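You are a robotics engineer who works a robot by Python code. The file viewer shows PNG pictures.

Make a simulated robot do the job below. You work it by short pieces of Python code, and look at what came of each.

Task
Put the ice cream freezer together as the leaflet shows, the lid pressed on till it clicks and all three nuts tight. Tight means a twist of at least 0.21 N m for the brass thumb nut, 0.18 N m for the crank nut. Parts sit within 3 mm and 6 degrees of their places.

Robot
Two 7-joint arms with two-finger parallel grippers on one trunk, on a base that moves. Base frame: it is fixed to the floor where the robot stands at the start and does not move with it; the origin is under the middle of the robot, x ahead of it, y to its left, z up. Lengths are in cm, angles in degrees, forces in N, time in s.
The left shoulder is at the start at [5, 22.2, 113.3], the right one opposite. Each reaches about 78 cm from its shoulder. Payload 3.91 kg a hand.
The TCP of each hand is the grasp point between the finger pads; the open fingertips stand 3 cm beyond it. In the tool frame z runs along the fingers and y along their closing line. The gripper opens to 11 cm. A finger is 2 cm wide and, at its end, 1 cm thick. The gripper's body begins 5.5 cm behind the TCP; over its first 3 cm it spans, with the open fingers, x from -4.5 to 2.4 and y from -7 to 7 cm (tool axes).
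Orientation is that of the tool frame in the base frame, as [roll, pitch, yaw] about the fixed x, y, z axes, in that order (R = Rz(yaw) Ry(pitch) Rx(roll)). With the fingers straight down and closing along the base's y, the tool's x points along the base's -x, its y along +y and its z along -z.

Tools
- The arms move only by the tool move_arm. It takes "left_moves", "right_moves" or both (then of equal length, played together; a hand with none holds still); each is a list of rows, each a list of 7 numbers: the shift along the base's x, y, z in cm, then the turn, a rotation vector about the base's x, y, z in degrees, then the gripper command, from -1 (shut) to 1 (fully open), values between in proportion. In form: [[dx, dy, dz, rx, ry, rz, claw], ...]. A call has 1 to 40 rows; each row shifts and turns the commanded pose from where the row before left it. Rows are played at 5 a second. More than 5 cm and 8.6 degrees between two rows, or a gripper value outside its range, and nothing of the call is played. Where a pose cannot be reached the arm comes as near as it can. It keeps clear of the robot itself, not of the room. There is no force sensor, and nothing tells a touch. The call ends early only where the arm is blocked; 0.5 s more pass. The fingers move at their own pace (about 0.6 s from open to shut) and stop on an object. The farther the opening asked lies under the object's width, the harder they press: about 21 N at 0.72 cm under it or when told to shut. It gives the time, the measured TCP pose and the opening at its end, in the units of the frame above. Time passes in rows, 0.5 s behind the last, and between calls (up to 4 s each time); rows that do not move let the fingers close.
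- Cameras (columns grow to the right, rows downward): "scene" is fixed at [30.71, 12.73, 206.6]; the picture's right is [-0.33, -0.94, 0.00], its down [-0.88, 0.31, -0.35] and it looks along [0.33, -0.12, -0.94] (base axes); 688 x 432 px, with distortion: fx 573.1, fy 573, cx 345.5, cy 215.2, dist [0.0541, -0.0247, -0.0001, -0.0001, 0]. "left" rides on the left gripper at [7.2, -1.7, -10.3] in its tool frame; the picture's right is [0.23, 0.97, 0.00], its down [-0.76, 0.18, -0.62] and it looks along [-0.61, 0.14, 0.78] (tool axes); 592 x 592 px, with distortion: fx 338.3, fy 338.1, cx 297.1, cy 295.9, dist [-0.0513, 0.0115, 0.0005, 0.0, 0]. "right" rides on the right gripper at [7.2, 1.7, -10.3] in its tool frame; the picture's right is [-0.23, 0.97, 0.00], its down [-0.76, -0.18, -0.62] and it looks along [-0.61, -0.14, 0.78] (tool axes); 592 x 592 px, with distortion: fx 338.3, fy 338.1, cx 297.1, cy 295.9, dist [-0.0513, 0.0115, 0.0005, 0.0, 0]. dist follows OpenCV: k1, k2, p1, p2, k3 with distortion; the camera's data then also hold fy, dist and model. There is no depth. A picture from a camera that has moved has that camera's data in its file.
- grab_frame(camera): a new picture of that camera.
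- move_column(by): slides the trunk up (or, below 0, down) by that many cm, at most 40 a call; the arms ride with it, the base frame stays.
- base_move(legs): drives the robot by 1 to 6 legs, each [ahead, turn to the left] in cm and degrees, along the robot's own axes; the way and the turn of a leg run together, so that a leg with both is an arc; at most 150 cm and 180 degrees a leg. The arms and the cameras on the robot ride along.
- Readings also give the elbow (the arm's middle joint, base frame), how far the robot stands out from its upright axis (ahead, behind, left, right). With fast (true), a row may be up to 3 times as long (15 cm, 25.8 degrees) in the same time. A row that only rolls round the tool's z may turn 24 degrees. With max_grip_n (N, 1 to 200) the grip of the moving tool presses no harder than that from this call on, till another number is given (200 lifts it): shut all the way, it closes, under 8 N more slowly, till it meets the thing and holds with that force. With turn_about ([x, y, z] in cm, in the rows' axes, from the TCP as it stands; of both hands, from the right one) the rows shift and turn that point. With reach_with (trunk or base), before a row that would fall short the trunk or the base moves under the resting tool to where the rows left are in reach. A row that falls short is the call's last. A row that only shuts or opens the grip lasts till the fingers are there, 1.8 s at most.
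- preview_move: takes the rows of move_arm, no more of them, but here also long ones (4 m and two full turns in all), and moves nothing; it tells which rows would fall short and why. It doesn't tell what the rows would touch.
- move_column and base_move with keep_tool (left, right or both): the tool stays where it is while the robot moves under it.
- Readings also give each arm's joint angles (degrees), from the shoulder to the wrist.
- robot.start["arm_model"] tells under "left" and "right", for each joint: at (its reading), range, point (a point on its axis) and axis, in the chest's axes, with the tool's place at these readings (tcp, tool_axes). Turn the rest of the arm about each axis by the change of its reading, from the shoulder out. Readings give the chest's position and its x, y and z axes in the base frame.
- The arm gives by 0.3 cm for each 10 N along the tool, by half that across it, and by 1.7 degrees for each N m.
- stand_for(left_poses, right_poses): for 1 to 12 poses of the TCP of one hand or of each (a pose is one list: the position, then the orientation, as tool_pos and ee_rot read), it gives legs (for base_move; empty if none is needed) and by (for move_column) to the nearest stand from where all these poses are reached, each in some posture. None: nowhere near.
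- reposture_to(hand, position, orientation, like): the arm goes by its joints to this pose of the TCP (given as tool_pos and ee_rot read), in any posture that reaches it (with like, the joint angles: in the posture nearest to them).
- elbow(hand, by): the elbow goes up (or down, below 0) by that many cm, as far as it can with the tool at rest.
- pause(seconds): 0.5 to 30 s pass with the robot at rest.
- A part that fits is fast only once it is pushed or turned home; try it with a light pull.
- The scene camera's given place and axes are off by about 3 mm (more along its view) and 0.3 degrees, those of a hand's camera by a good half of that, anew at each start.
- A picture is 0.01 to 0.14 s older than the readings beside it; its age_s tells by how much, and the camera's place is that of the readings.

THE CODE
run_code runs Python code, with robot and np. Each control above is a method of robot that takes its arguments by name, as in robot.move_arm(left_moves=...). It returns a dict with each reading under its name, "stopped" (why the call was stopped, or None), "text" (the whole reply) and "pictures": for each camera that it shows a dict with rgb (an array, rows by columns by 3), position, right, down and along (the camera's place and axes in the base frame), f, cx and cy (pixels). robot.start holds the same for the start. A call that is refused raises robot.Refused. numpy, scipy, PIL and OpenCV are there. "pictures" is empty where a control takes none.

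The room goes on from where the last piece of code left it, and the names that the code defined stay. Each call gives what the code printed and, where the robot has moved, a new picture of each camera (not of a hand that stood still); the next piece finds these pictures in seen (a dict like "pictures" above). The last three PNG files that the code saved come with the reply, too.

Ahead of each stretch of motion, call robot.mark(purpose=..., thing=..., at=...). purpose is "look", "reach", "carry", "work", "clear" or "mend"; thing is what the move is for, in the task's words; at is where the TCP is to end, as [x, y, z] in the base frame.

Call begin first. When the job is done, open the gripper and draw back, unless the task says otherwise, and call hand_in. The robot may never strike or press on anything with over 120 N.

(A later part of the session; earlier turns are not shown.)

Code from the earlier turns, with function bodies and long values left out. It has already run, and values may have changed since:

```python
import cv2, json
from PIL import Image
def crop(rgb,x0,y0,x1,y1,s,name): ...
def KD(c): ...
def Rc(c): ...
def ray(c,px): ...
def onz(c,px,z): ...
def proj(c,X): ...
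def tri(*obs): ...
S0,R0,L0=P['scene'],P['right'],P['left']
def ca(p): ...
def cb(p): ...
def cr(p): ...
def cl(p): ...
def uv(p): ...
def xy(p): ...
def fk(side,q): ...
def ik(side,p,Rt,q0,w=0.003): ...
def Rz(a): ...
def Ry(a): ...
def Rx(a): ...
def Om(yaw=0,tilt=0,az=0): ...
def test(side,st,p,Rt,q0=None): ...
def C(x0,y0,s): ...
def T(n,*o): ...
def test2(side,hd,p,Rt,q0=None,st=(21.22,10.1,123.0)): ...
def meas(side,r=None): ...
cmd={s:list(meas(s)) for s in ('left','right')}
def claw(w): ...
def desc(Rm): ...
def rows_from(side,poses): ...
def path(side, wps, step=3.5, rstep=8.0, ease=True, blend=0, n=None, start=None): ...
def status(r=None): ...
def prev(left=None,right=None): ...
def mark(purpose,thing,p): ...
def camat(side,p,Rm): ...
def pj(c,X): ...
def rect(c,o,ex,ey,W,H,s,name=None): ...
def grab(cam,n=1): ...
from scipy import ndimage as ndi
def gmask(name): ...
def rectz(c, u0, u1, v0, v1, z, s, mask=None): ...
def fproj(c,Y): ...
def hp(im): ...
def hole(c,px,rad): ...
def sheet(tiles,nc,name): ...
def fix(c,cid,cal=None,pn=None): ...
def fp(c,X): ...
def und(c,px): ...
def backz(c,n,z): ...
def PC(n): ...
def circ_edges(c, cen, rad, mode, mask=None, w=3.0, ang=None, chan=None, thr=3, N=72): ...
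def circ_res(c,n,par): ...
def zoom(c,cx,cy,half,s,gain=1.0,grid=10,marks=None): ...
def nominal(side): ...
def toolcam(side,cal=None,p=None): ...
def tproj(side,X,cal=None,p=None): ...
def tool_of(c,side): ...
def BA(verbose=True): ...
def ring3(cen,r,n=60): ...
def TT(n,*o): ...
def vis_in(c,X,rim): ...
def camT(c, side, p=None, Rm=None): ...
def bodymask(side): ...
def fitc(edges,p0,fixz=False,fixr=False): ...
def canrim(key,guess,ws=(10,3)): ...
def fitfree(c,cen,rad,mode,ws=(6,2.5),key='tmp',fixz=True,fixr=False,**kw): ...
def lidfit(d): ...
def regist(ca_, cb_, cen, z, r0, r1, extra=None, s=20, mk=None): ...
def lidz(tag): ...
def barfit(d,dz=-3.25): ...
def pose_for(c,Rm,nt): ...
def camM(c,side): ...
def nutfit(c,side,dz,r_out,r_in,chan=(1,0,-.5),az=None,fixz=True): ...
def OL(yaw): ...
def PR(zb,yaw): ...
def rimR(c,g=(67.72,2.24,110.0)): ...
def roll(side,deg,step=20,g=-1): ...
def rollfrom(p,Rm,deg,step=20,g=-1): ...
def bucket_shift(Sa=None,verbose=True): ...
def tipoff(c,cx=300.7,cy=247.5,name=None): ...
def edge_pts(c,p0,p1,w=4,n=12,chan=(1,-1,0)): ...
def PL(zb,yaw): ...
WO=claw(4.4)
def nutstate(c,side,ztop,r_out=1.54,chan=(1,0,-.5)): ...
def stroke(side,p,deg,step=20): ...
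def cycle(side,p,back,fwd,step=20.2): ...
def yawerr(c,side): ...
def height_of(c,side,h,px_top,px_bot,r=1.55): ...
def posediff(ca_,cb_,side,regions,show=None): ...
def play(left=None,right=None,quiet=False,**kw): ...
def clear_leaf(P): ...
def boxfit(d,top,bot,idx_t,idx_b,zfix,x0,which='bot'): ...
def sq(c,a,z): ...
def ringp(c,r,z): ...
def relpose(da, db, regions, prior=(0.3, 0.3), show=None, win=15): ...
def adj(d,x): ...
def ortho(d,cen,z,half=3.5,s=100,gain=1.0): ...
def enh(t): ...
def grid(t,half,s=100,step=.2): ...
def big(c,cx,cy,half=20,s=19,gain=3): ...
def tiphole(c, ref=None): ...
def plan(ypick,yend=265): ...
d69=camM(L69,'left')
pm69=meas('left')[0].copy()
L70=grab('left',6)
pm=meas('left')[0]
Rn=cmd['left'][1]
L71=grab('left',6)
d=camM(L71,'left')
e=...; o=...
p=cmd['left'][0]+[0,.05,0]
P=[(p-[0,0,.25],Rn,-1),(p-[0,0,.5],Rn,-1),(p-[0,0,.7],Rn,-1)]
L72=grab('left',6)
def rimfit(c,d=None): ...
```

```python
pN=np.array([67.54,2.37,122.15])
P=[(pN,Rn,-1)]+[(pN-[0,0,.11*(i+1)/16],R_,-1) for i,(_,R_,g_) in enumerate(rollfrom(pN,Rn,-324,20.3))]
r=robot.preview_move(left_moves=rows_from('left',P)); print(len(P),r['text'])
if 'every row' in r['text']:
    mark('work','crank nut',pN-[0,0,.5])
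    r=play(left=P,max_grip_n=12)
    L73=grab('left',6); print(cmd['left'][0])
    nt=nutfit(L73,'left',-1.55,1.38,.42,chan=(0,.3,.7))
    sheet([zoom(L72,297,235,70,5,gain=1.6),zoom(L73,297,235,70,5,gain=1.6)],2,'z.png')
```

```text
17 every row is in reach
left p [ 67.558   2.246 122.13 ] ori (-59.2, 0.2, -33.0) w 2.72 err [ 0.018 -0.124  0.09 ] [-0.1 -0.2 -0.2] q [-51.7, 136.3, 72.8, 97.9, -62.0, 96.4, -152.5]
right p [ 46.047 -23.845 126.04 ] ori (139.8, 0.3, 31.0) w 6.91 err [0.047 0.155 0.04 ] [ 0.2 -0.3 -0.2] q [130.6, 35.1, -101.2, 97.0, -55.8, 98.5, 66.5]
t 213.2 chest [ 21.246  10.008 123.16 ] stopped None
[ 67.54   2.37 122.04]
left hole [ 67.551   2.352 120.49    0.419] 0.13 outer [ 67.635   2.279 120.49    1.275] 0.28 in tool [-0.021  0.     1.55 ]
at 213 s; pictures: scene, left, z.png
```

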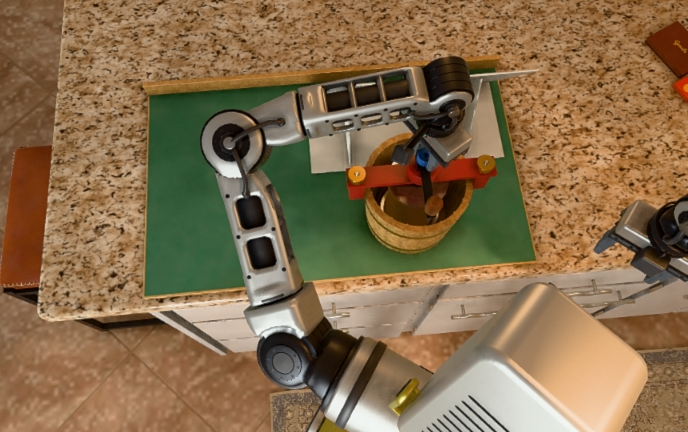

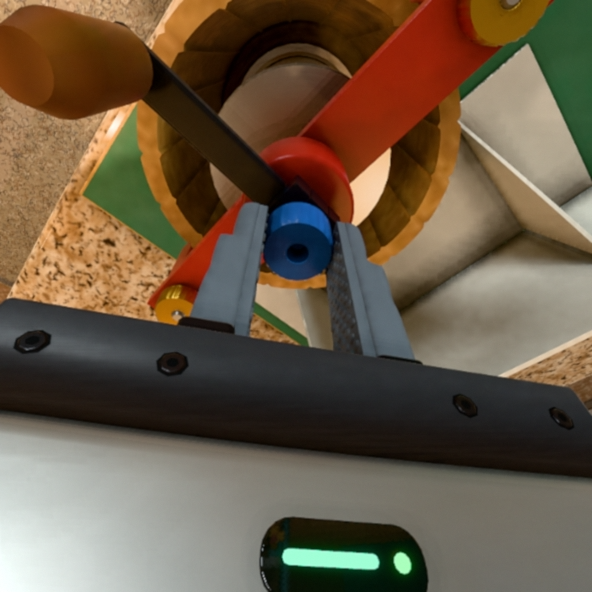

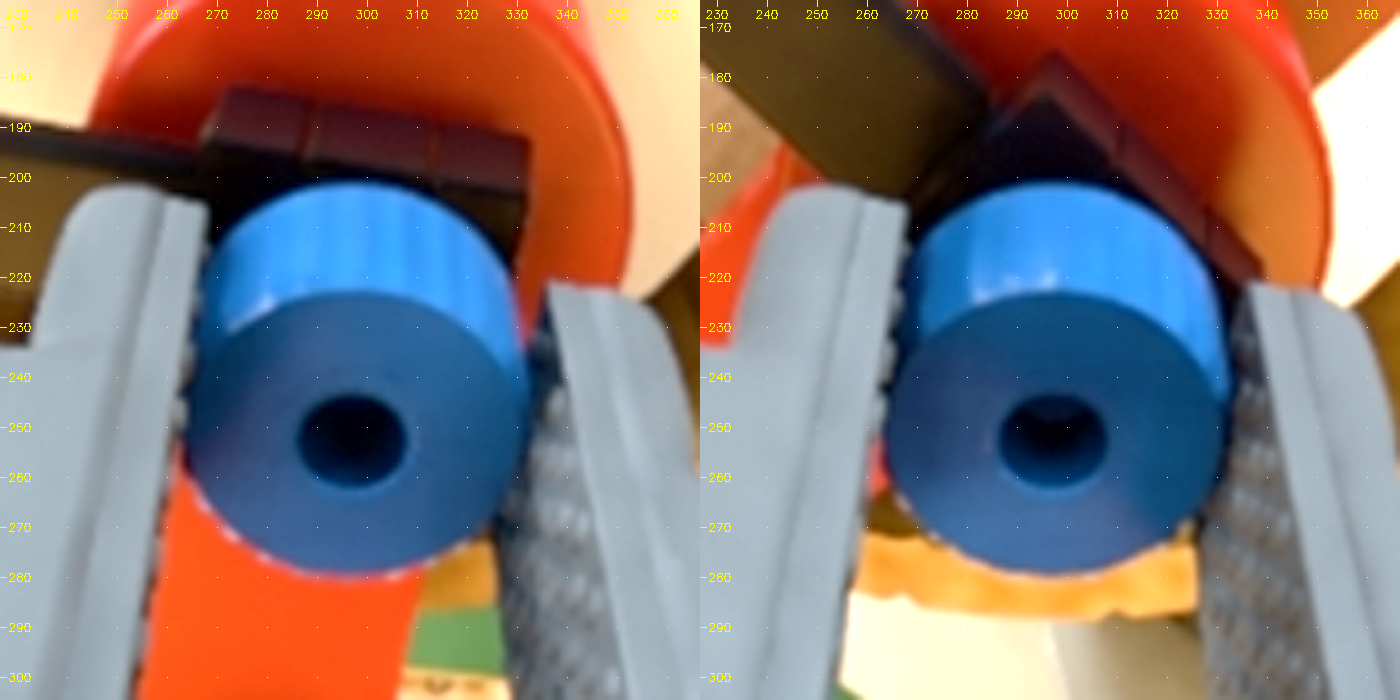

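```python
pN=np.array([67.55,2.35,122.06])
P=cycle('left',pN,324,324,step=20.3)
r=robot.preview_move(left_moves=rows_from('left',P)); print(len(P),r['text'])
r=play(left=P); L74=grab('left',6); nt=nutfit(L74,'left',-1.55,1.38,.42,chan=(0,.3,.7))
if r['stopped'] is None and abs(r['left_grip_width']-2.72)<.06:
    pN=pN-[0,0,.11]
    r=play(left=cycle('left',pN,324,324,step=20.3)); L75=grab('left',6); nt=nutfit(L75,'left',-1.55,1.38,.42,chan=(0,.3,.7))
    sheet([zoom(c,297,235,70,3.7,gain=2,grid=0) for c in (L73,L74,L75)],3,'z.png')
bucket_shift();
```

```text
34 every row is in reach
left p [ 67.628   2.378 121.91 ] ori (-58.9, 0.2, 95.0) w 2.72 err [ 0.078  0.028 -0.15 ] [0.2 0.  0.1] q [-51.1, 136.6, 71.4, 98.0, -61.6, 95.8, -152.6]
right p [ 46.047 -23.845 126.04 ] ori (139.8, 0.3, 31.0) w 6.91 err [0.047 0.155 0.04 ] [ 0.2 -0.3 -0.2] q [130.5, 35.1, -101.2, 97.0, -55.8, 98.4, 66.6]
t 221.9 chest [ 21.256  10.01  123.2  ] stopped None
left hole [ 67.655   2.22  120.51    0.42 ] 0.09 outer [ 67.724   2.148 120.51    1.313] 0.19 in tool [-0.166  0.023  1.55 ]
left p [ 67.561   2.237 121.81 ] ori (-59.1, 0.0, 31.0) w 2.72 err [ 0.011 -0.113 -0.14 ] [ 0.  -0.  -0.1] q [-51.2, 136.3, 71.4, 98.5, -61.8, 95.3, -152.7]
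right p [ 46.039 -23.816 125.95 ] ori (139.8, 0.3, 31.0) w 6.91 err [ 0.039  0.184 -0.05 ] [ 0.2 -0.3 -0.2] q [130.5, 35.1, -101.3, 97.2, -55.9, 98.3, 66.6]
t 230.6 chest [ 21.166  10.122 123.34 ] stopped None
left hole [ 67.638   2.242 120.4     0.42 ] 0.13 outer [ 67.708   2.146 120.4     1.286] 0.21 in tool [-0.138  0.019  1.55 ]
shift (u,v) cm [('foot', [-0.02, -0.03], 0.23), ('rimnear', [-0.05, -0.03], 0.22), ('housing', [-0.98, -0.0], 1.13), ('barL', [-0.08, -0.11], 0.21), ('mat', [0.45, -4.8], 0.32)]
at 231 s; pictures: scene, left, z.png
```

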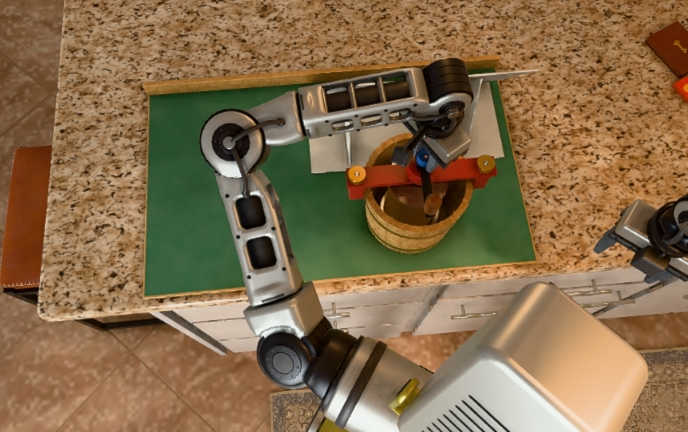

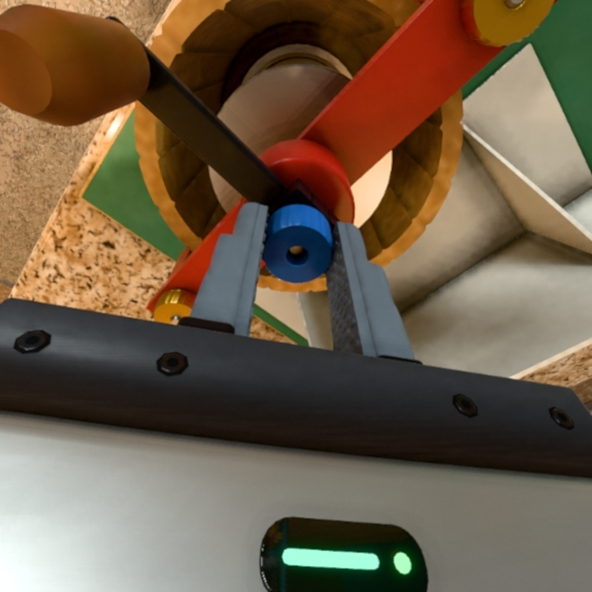

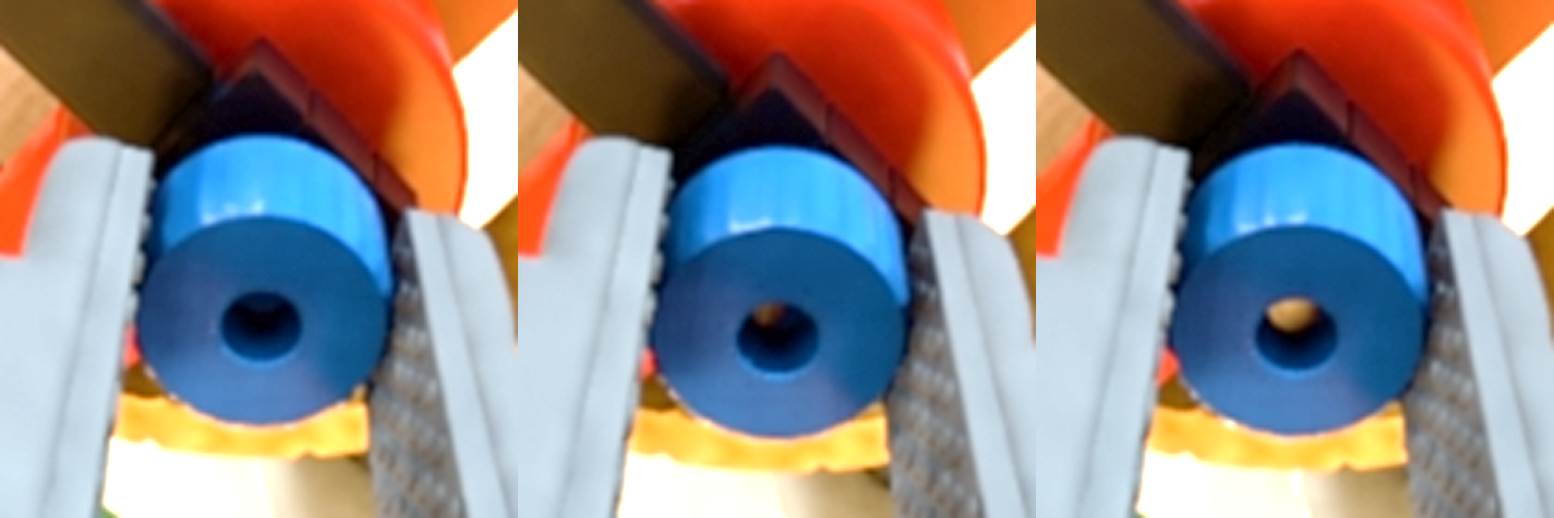

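```python
pN=np.array([67.53,2.33,121.92])
r=play(left=cycle('left',pN,324,324,step=20.3)); L76=grab('left',6); nt=nutfit(L76,'left',-1.55,1.38,.42,chan=(0,.3,.7))
sheet([zoom(c,297,235,70,3.7,gain=2,grid=0) for c in (L74,L75,L76)],3,'z.png')
```

```text
left p [ 67.568   2.208 121.83 ] ori (-59.1, 0.1, 31.0) w 2.72 err [ 0.038 -0.122 -0.09 ] [ 0.1 -0.1 -0.1] q [-51.8, 136.3, 72.4, 98.3, -62.2, 95.9, -152.5]
right p [ 46.029 -23.819 125.95 ] ori (139.8, 0.3, 31.0) w 6.91 err [ 0.029  0.181 -0.05 ] [ 0.2 -0.3 -0.2] q [130.5, 35.1, -101.2, 97.1, -55.8, 98.4, 66.6]
t 239.3 chest [ 21.226  10.168 123.38 ] stopped None
left hole [ 67.538   2.318 120.37    0.42 ] 0.16 outer [ 67.613   2.227 120.37    1.286] 0.17 in tool [-0.014  0.001  1.55 ]
at 239 s; pictures: scene, z.png
```

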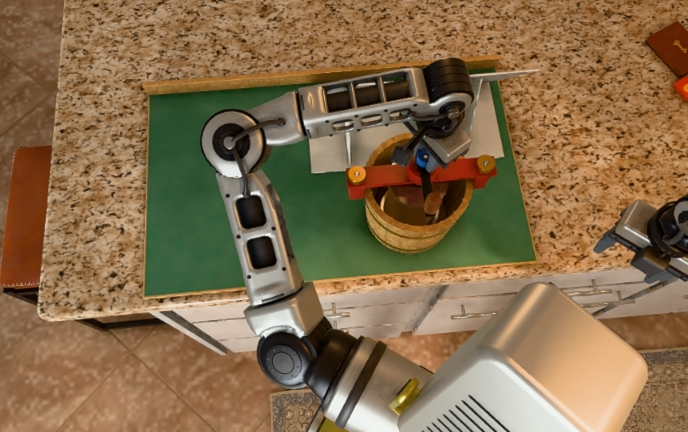

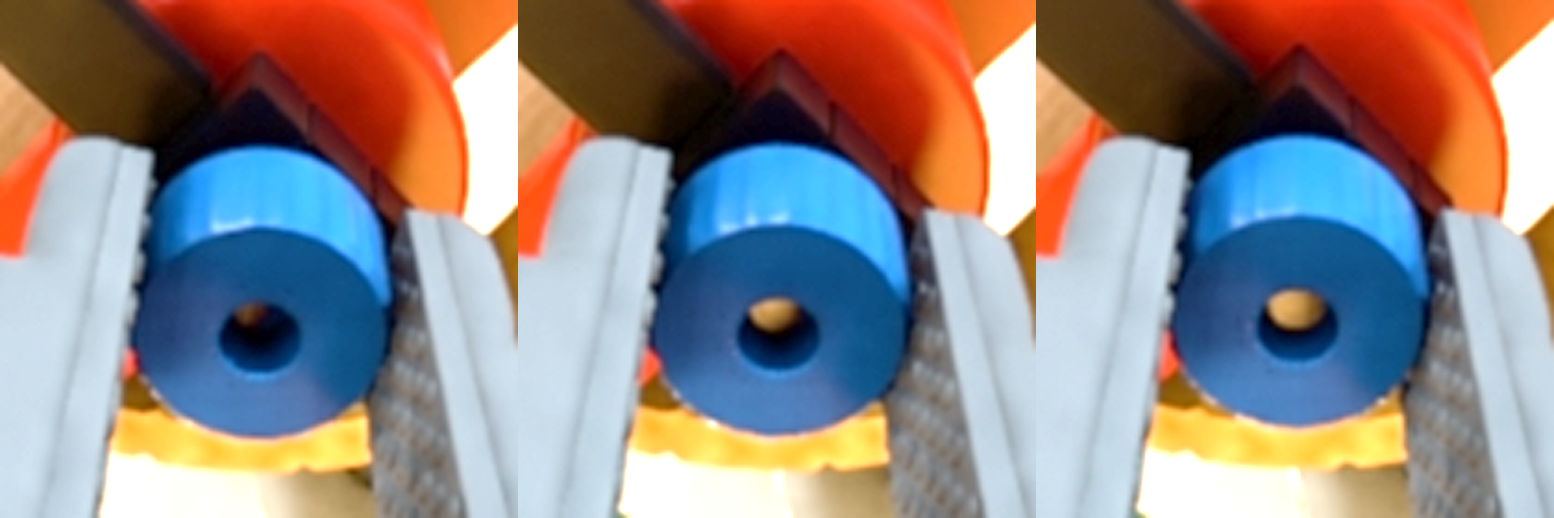

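```python
def tipdepth(c):
    d=camT(c,'left'); p_=cmd['left'][0]; ca_=uv(d['position'])-p_; e_=ca_[:2]/np.linalg.norm(ca_[:2]); zt=p_[2]-1.55; az=np.degrees(np.arctan2(e_[1],e_[0]))
    h,e2,_=fitfree(d,np.r_[p_[:2],zt],.42,1,chan=(-1,0,1),ws=(6,2),fixr=True,thr=2)
    s=np.linspace(-.4,.4,81); q=fp(d,np.c_[h[:2]+s[:,None]*e_,np.full(81,zt)]); R_=ndi.map_coordinates(c['rgb'][...,0].astype(float),[q[:,1],q[:,0]],order=1)
    k=np.argmax(R_>(R_.max()+R_[:12].min())/2); slope=np.linalg.norm(ca_[:2])/(uv(d['position'])[2]-zt)
    dep=(s[k]+.3)/slope; print('tip below nut top',round(dep,2)); return dep
for c in (L74,L75,L76): tipdepth(c)
pN=np.array([67.53,2.33,121.82])
r=play(left=cycle('left',pN,324,324,step=20.3)); L77=grab('left',6); tipdepth(L77)
sheet([zoom(c,297,235,70,3.7,gain=2,grid=0) for c in (L75,L76,L77)],3,'z.png')
```

```text
tip below nut top 0.88
tip below nut top 0.71
tip below nut top 0.46
left p [ 67.563   2.227 121.83 ] ori (-58.8, 0.1, 121.0) w 2.62 err [ 0.033 -0.103  0.01 ] [0.1 0.1 0.2] q [-51.2, 136.4, 71.6, 98.2, -61.7, 95.5, -152.6]
right p [ 46.027 -23.809 125.95 ] ori (139.8, 0.3, 50.0) w 6.91 err [ 0.027  0.191 -0.05 ] [ 0.2 -0.2 -0.2] q [130.5, 35.1, -101.2, 97.0, -55.8, 98.4, 66.6]
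t 248.0 chest [ 21.224  10.178 123.38 ] stopped None
tip below nut top 0.4
at 248 s; pictures: scene, z.png
```

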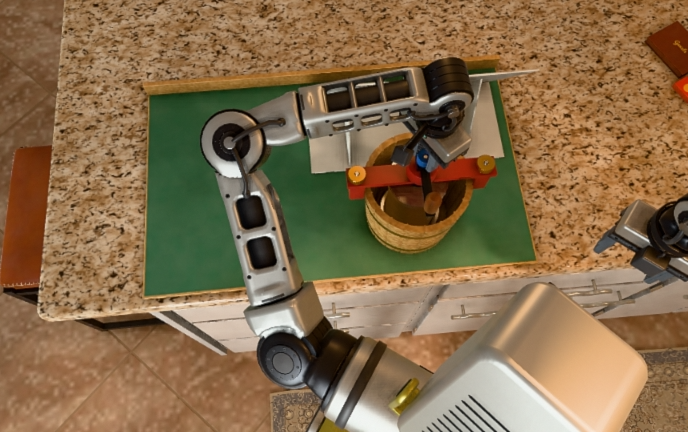

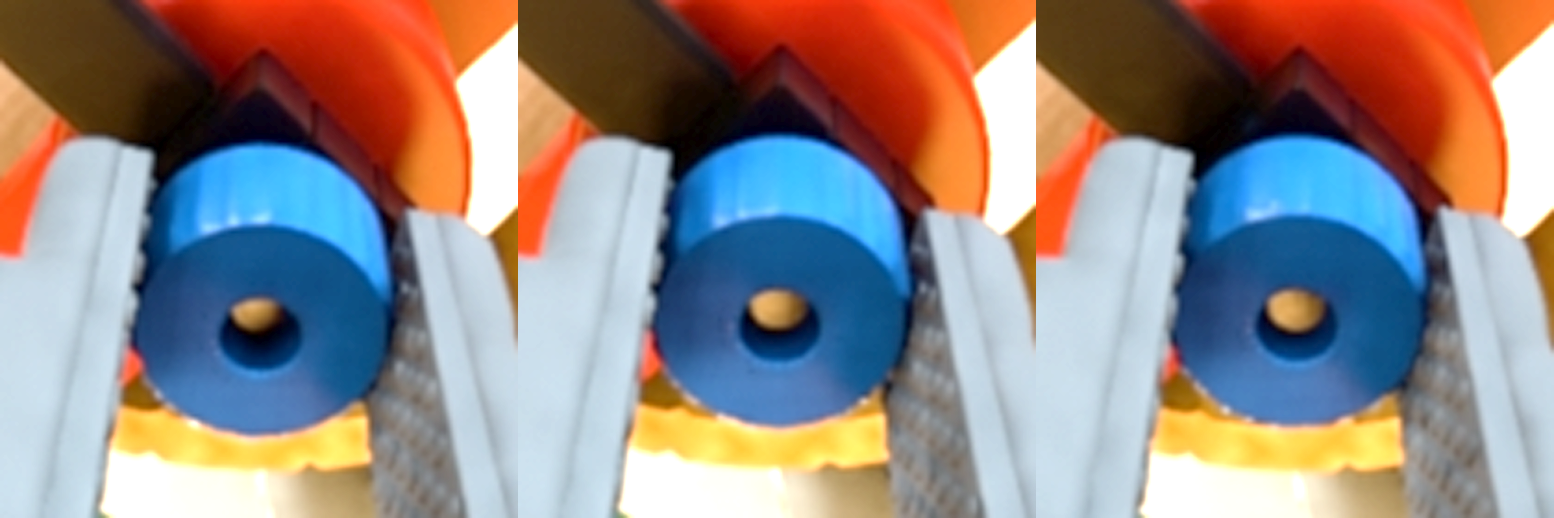

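```python
regsT=[([(5,125),(105,125),(60,200),(5,285)],0),([(20,290),(80,212),(150,262),(140,305)],92.8),([(140,110),(160,130),(165,200),(185,235),(170,245),(137,170)],110),([(440,100),(460,100),(460,170),(420,235),(405,225),(438,170)],110),([(520,370),(590,340),(590,380)],92.8),([(50,5),(140,5),(135,20),(100,15)],0)]
L77=grab('left',10)
p0,R0_=cmd['left']; pN=np.array([67.54,2.32,121.85])
r=play(left=[(p0,R0_,WO)],quiet=True,max_grip_n=200); L78=grab('left',10)
try: x=posediff(L77,L78,'left',regsT[:4]); print('twist at 12 N about',abs(x[2])/1.7)
except Exception as e: print(e)
Rb=Rz(92)@R0_
P=rollfrom(pN,R0_,92,23.1,WO)+[(pN,Rb,-1)]+rollfrom(pN,Rb,-92,11.6)
r=play(left=P); L79=grab('left',10); tipdepth(L79)
sheet([zoom(c,297,235,70,3.7,gain=2,grid=0) for c in (L77,L78,L79)],3,'z.png'); bucket_shift();
```

```text
region z 0 120 flow [-0.098  0.014]
region z 92.8 73 flow [-0.01  -0.028]
region z 110 18 flow [0.048 0.003]
region z 110 9 flow [-0.033 -0.217]
rot [ 0.003 -0.026 -0.016] shift [-0.006 -0.004  0.005] n 220 med 0.02 sd [0.005 0.008 0.008]
twist at 12 N about 0.009432529817593852
left p [ 67.583   2.191 121.85 ] ori (-58.7, 0.2, -32.0) w 2.67 err [ 0.043 -0.129  0.   ] [-0.1 -0.2  0.3] q [-51.8, 136.2, 72.4, 98.2, -62.1, 95.9, -152.2]
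right p [ 46.012 -23.833 125.95 ] ori (139.8, 0.3, 31.0) w 6.91 err [ 0.012  0.167 -0.05 ] [ 0.2 -0.3 -0.2] q [130.5, 35.1, -101.2, 97.0, -55.8, 98.4, 66.6]
t 252.2 chest [ 21.219  10.156 123.37 ] stopped None
tip below nut top 0.41
shift (u,v) cm [('foot', [-0.01, -0.02], 0.23), ('rimnear', [-0.02, -0.03], 0.19), ('housing', [-0.88, -0.16], 1.14), ('barL', [-0.06, -0.11], 0.23), ('mat', [0.46, -4.81], 0.32)]
at 252 s; pictures: scene, z.png
```

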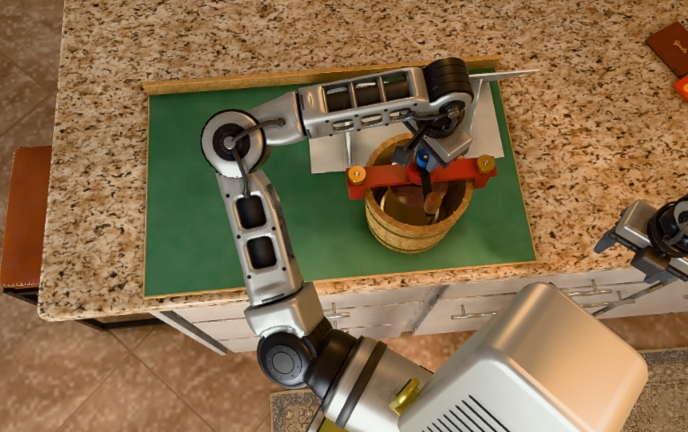

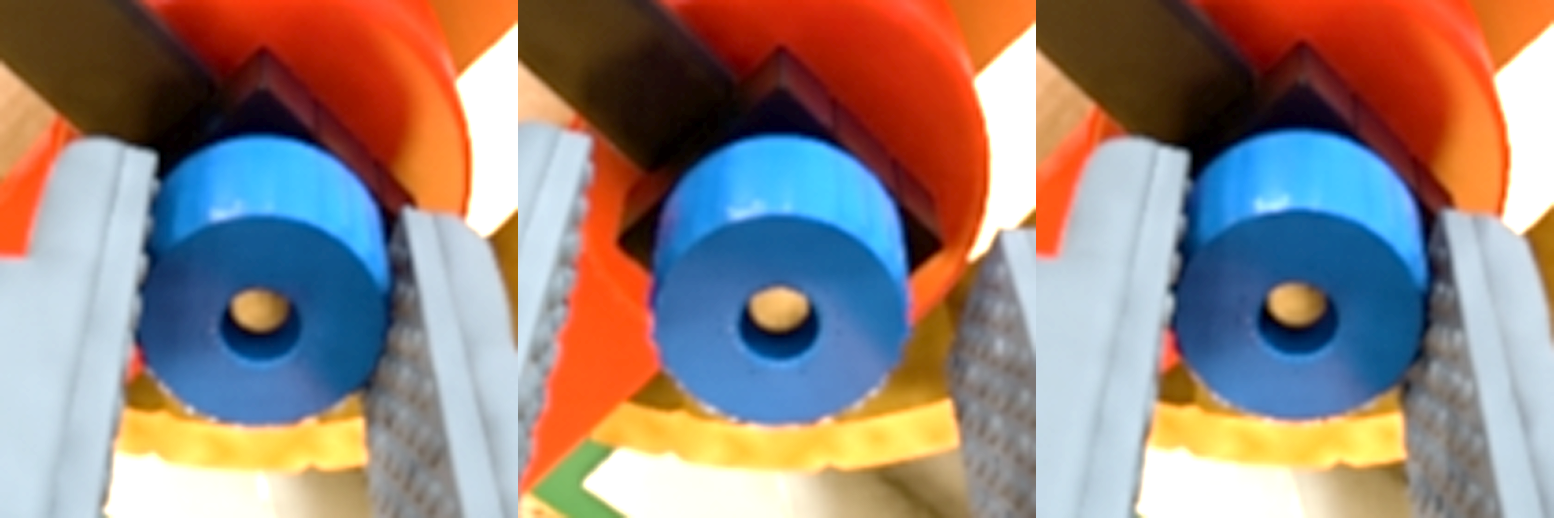

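```python
x=posediff(L78,L79,'left',regsT[:4]); print('wind-up',x[2],'deg ->',abs(x[2])/1.7,'N m')
sheet([zoom(c,297,235,48,8,gain=1.6,grid=0) for c in (L78,L79)],2,'z.png')
```

```text
region z 0 97 flow [-3.288 -4.922]
region z 92.8 67 flow [-3.232 -3.695]
region z 110 21 flow [-0.6   -3.532]
region z 110 10 flow [0.003 1.169]
rot [-0.114 -0.063  0.925] shift [-0.059 -0.093 -0.004] n 195 med 0.06 sd [0.006 0.01  0.01 ]
wind-up 0.9245066424693734 deg -> 0.5438274367466902 N m
at 252 s; pictures: z.png
```

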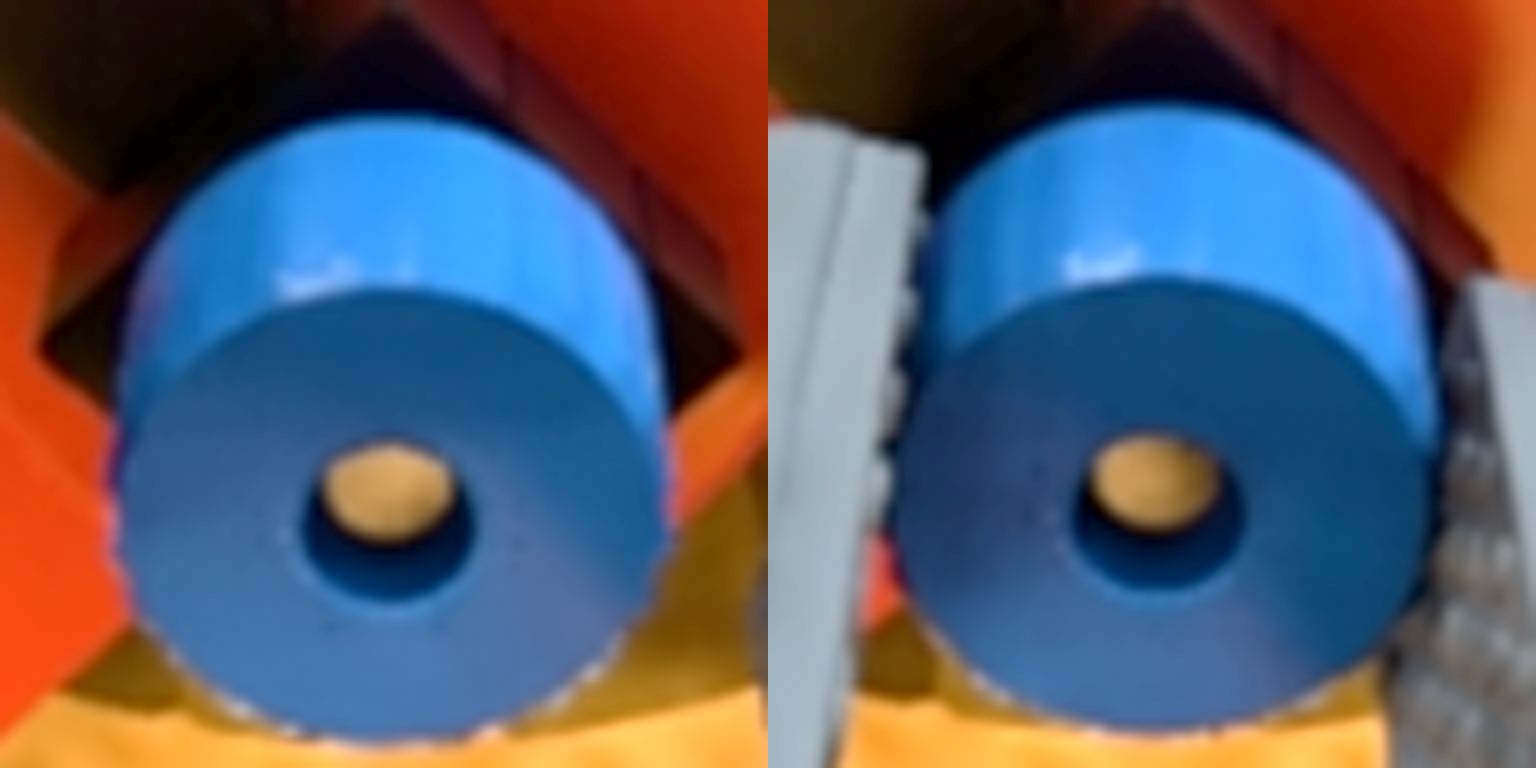

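```python
mark('clear','crank nut',(62,24,130))
p0,R0_=cmd['left']
r=play(left=[(p0,R0_,claw(5.0))]); L80=grab('left',10)
x=posediff(L79,L80,'left',regsT[:4]); print('spring-back',x[2],'deg ->',abs(x[2])/1.7,'N m'); tipdepth(L80)
sheet([zoom(c,297,235,48,8,gain=1.6,grid=0) for c in (L79,L80)],2,'z.png')
```

```text
left p [ 67.588   2.213 121.84 ] ori (-58.8, 0.2, -32.0) w 5.04 err [ 0.048 -0.107 -0.01 ] [-0.1 -0.2  0.2] q [-51.8, 136.2, 72.4, 98.2, -62.1, 95.9, -152.2]
right p [ 46.017 -23.812 125.96 ] ori (139.8, 0.3, 31.0) w 6.91 err [ 0.017  0.188 -0.04 ] [ 0.2 -0.3 -0.2] q [130.5, 35.1, -101.2, 97.0, -55.8, 98.4, 66.6]
t 252.7 chest [ 21.224  10.178 123.37 ] stopped None
region z 0 105 flow [2.438 3.213]
region z 92.8 58 flow [2.542 2.439]
region z 110 17 flow [0.118 2.24 ]
region z 110 11 flow [-0.044 -1.409]
rot [ 0.009 -0.026 -0.731] shift [ 0.051  0.086 -0.001] n 191 med 0.06 sd [0.006 0.009 0.01 ]
spring-back -0.731494428413493 deg -> 0.43029084024323117 N m
tip below nut top 0.43
at 253 s; pictures: scene, left, z.png
```

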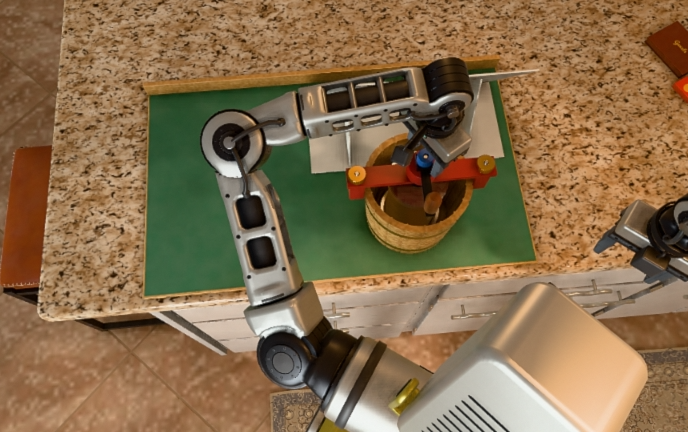

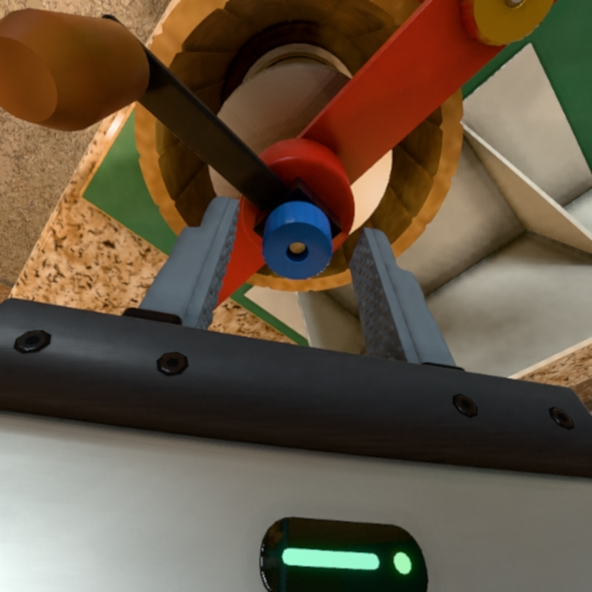

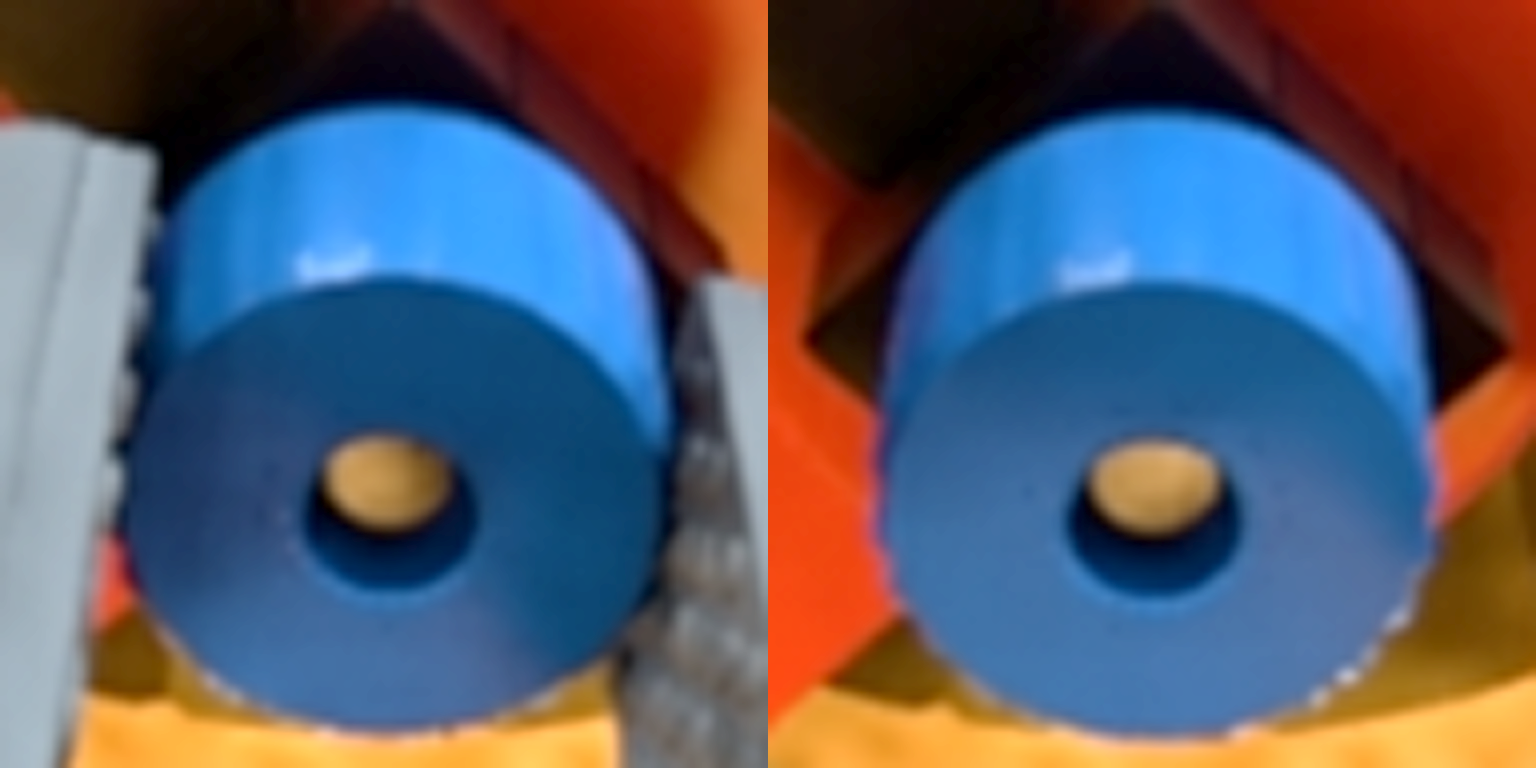

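```python
d=camM(L80,'left'); pm=meas('left')[0]
zt=pm[2]-1.58
h,e2,_=fitfree(d,np.r_[pm[:2],zt],.42,1,chan=(-1,0,1),ws=(6,2),fixr=True,thr=2); print('hole',h,e2)
ts=[]
for z in (zt-1.78,zt-1.78-1.29):
    t=ortho(d,h[:2],z,half=3.5,s=110,gain=2.6); a=int(1.34*110)
    cv2.rectangle(t,(385-a,385-a),(385+a,385+a),(0,255,0),1)
    cv2.circle(t,(385,385),int((1.36 if z>zt-2 else 2.62)*110),(0,255,255),1,cv2.LINE_AA); ts.append(grid(t,3.5,110,.5))
sheet(ts,2,'z.png'); print(zt-1.78,zt-3.07)
t=ortho(d,(62,h[1]),zt-3.07+.9,half=7,s=55,gain=2.6); Image.fromarray(grid(t,7,55,1)).save('z2.png')
```

```text
hole [ 67.564   2.213 120.26    0.414] 0.25
118.48 117.19000000000001
at 253 s; pictures: z.png, z2.png
```

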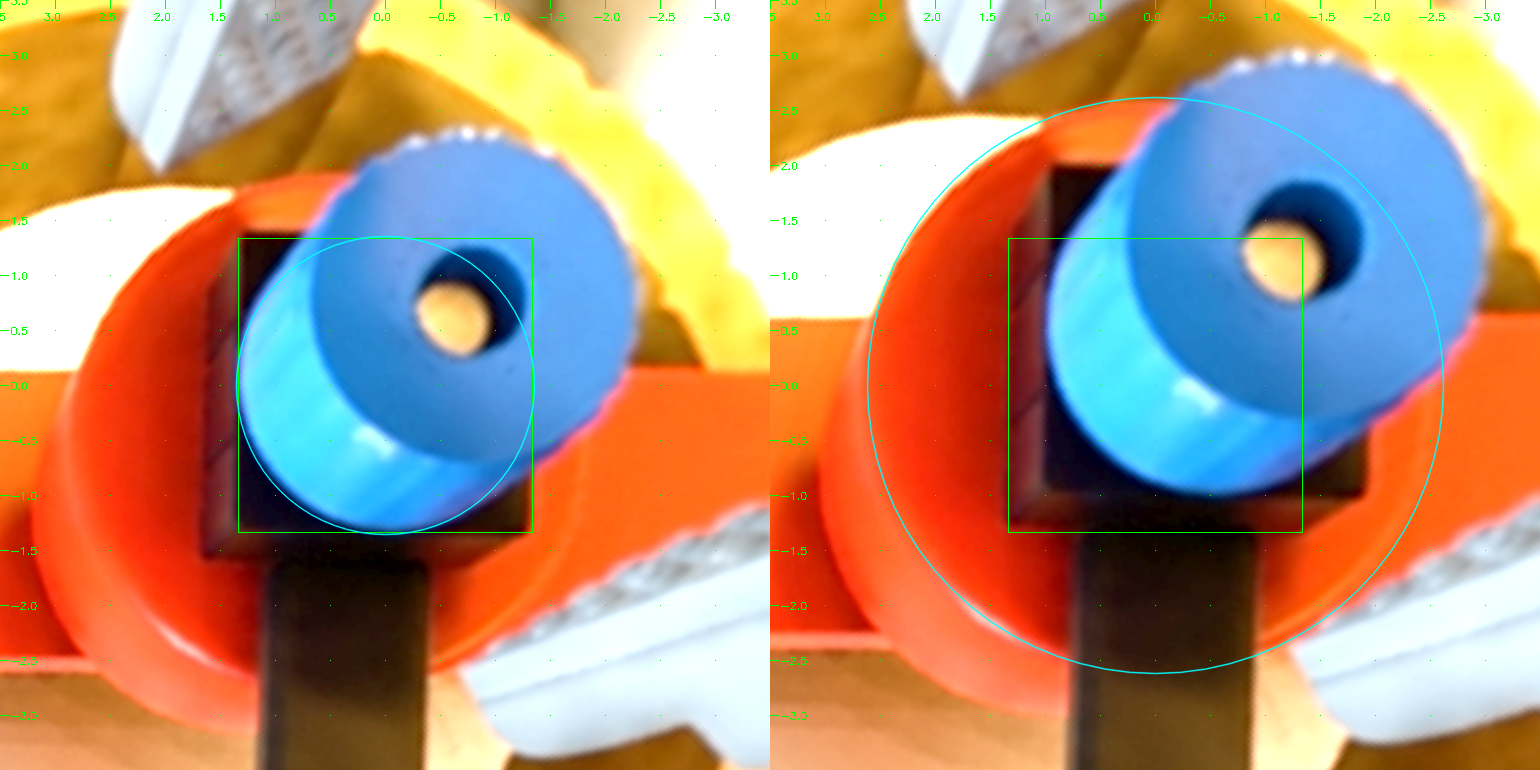

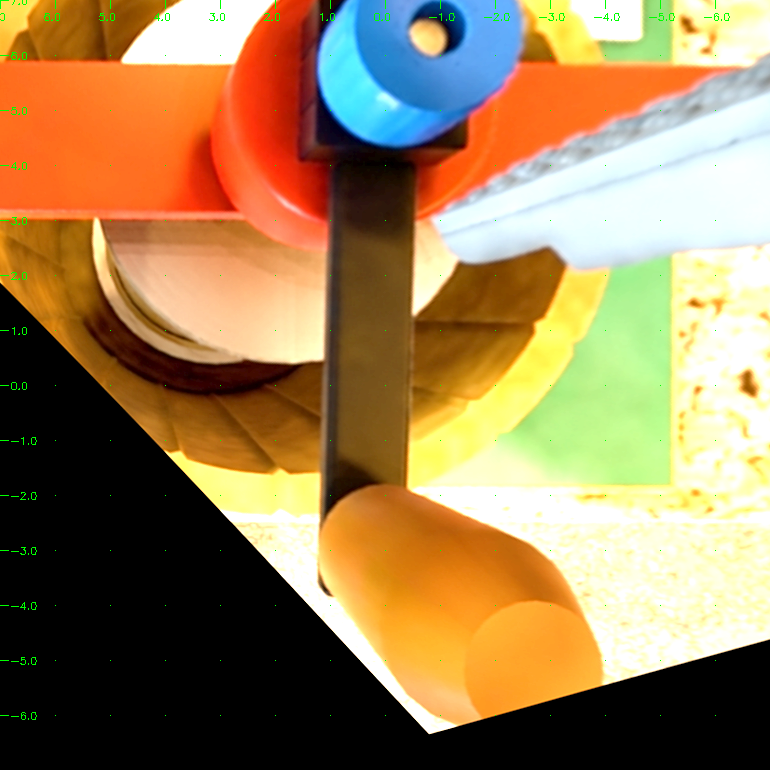

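```python
p0,R0_=cmd['left']
P=path('left',[(p0+[0,.3,5.5],None,claw(5.6)),((65,12,128.5),Om(-45),claw(7)),((60,27,127),Om(-15),claw(7))],step=4.2,rstep=8,blend=.6)
r=robot.preview_move(left_moves=rows_from('left',P)); print(len(P),r['text'])
if 'every row' not in r['text']:
    for end in (((62,22,128),Om(-30)),((62,24,127),Om(10)),((64,20,128),Om(0))):
        P=path('left',[(p0+[0,.3,5.5],None,claw(5.6)),(end[0],end[1],claw(7))],step=4.2,rstep=8,blend=.6)
        r=robot.preview_move(left_moves=rows_from('left',P)); print(end[0],len(P),r['text'])
        if 'every row' in r['text']: break
if 'every row' in r['text']:
    mark('clear','crank nut',P[-1][0]); r=play(left=P)
    SF=grab('scene',8)
    Image.fromarray(cv2.resize(SF['rgb'][90:290,320:540],None,fx=6,fy=6,interpolation=cv2.INTER_CUBIC)).save('z.png')
    Image.fromarray(np.vstack([cv2.resize(c['rgb'],None,fx=1.6,fy=1.6,interpolation=cv2.INTER_CUBIC) for c in (S0,SF)])).save('s.png')
```

```text
9 every row is in reach
left p [ 60.024  26.745 127.02 ] ori (-14.9, 0.3, -33.0) w 6.94 err [ 0.024 -0.255  0.02 ] [-0.2 -0.3  0.1] q [34.6, 108.7, 8.6, 122.6, -49.6, 115.2, -122.4]
right p [ 46.02  -23.821 125.94 ] ori (139.8, 0.3, 50.0) w 6.91 err [ 0.02   0.179 -0.06 ] [ 0.2 -0.2 -0.2] q [130.5, 35.1, -101.3, 97.1, -55.8, 98.4, 66.6]
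t 255.0 chest [ 21.224  10.178 123.39 ] stopped None
at 255 s; pictures: scene, left, z.png, s.png
```

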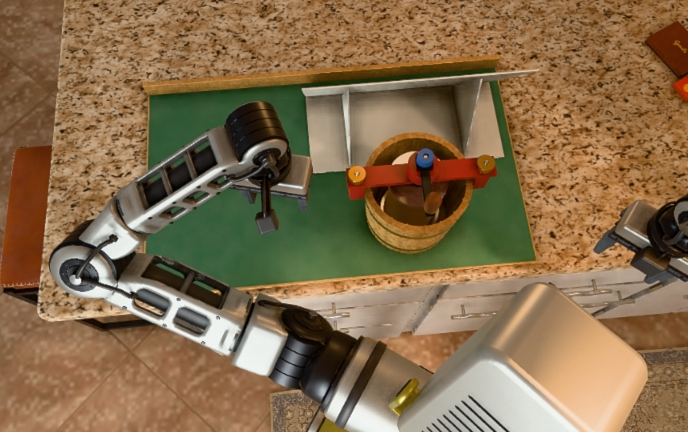

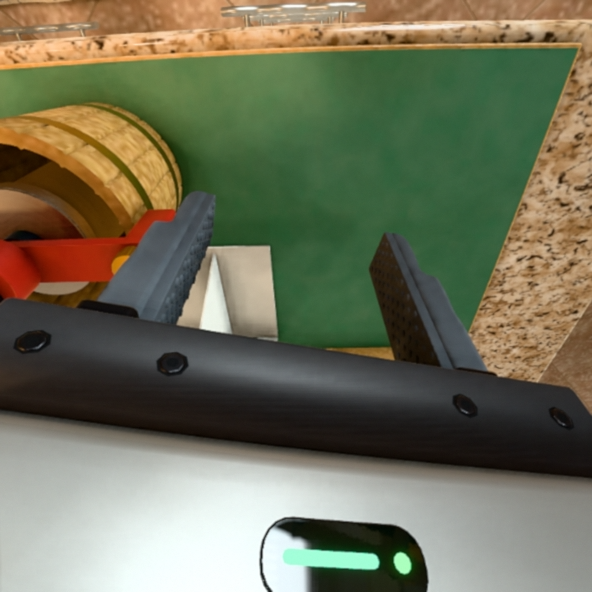

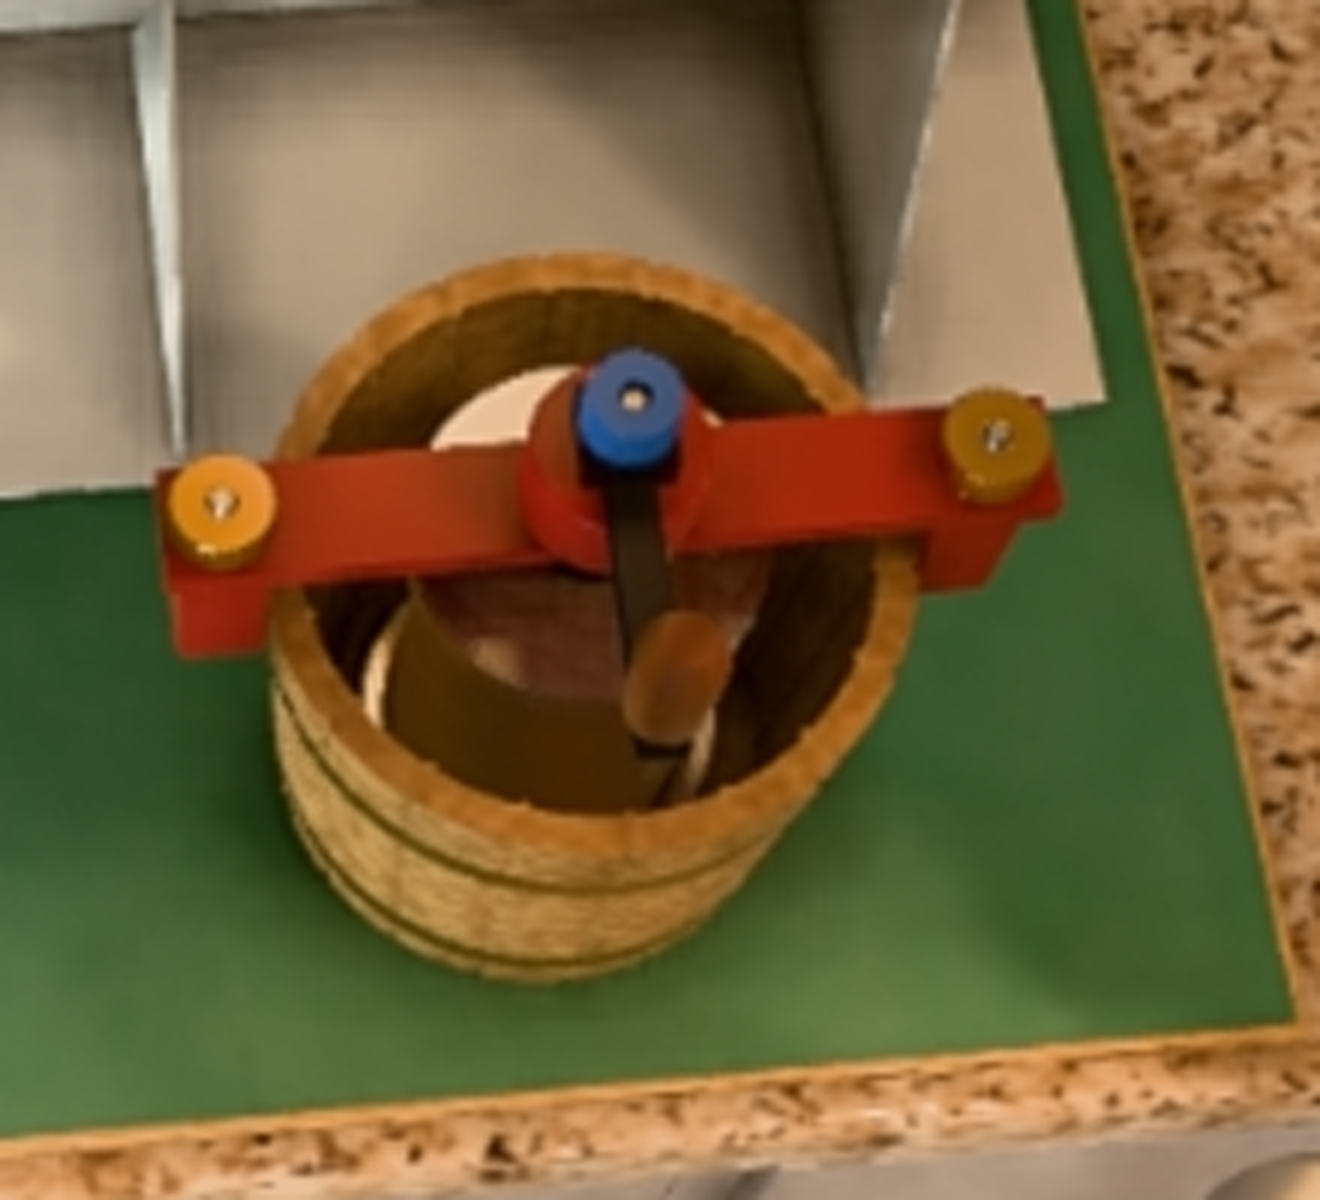

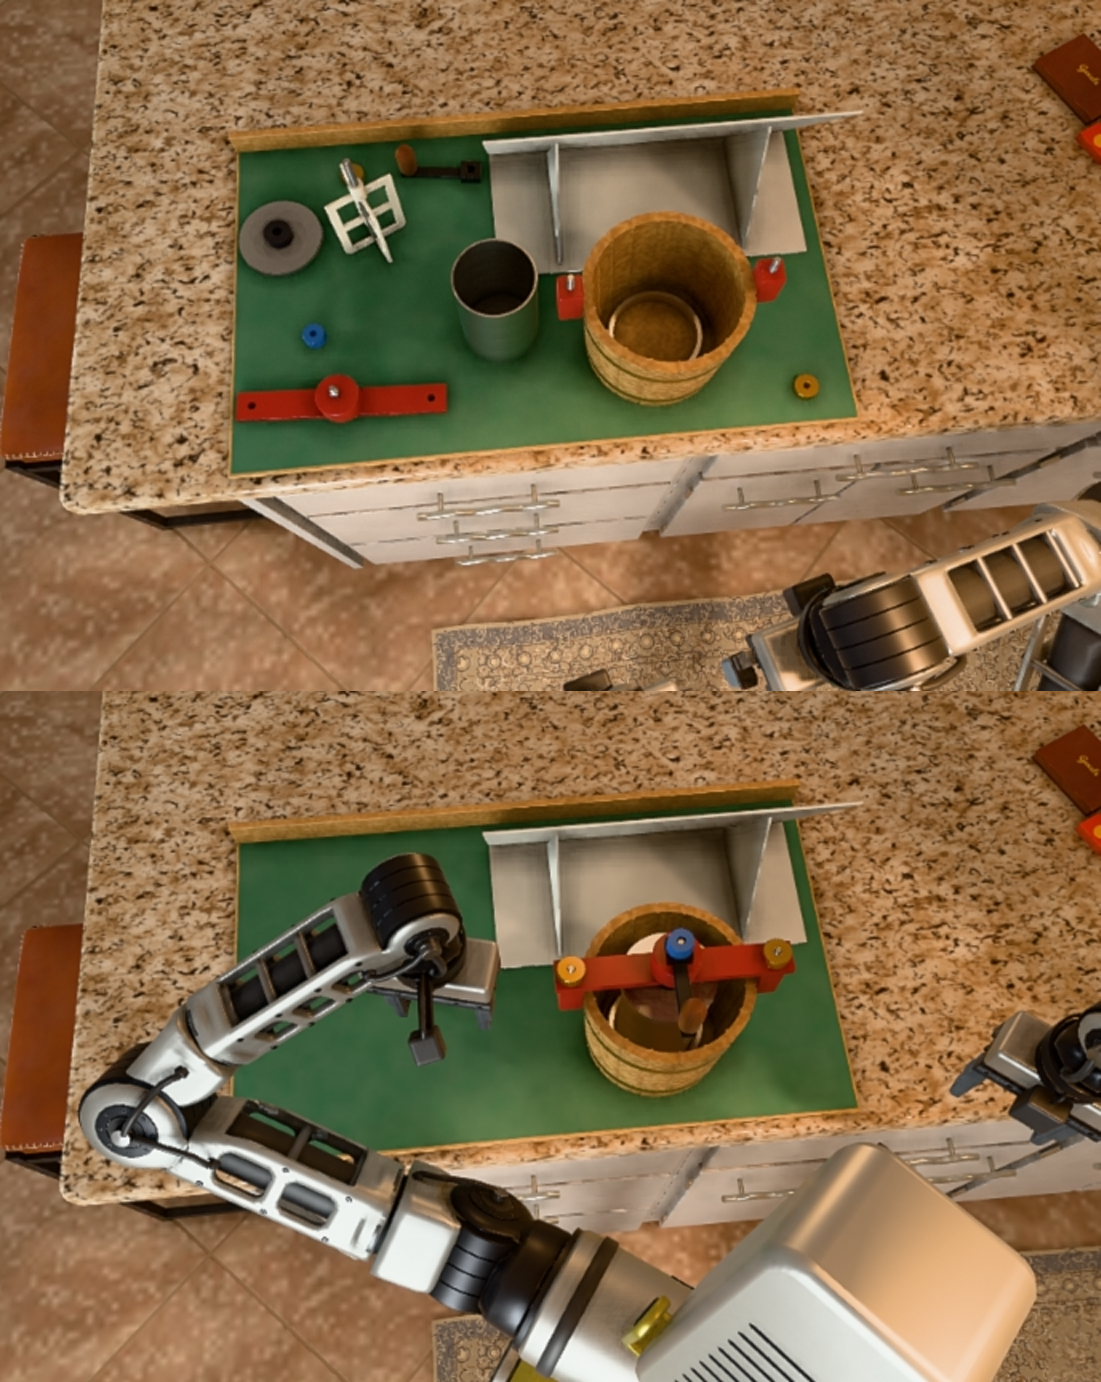

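Request:
hand_in()

```text
Handed in.
```

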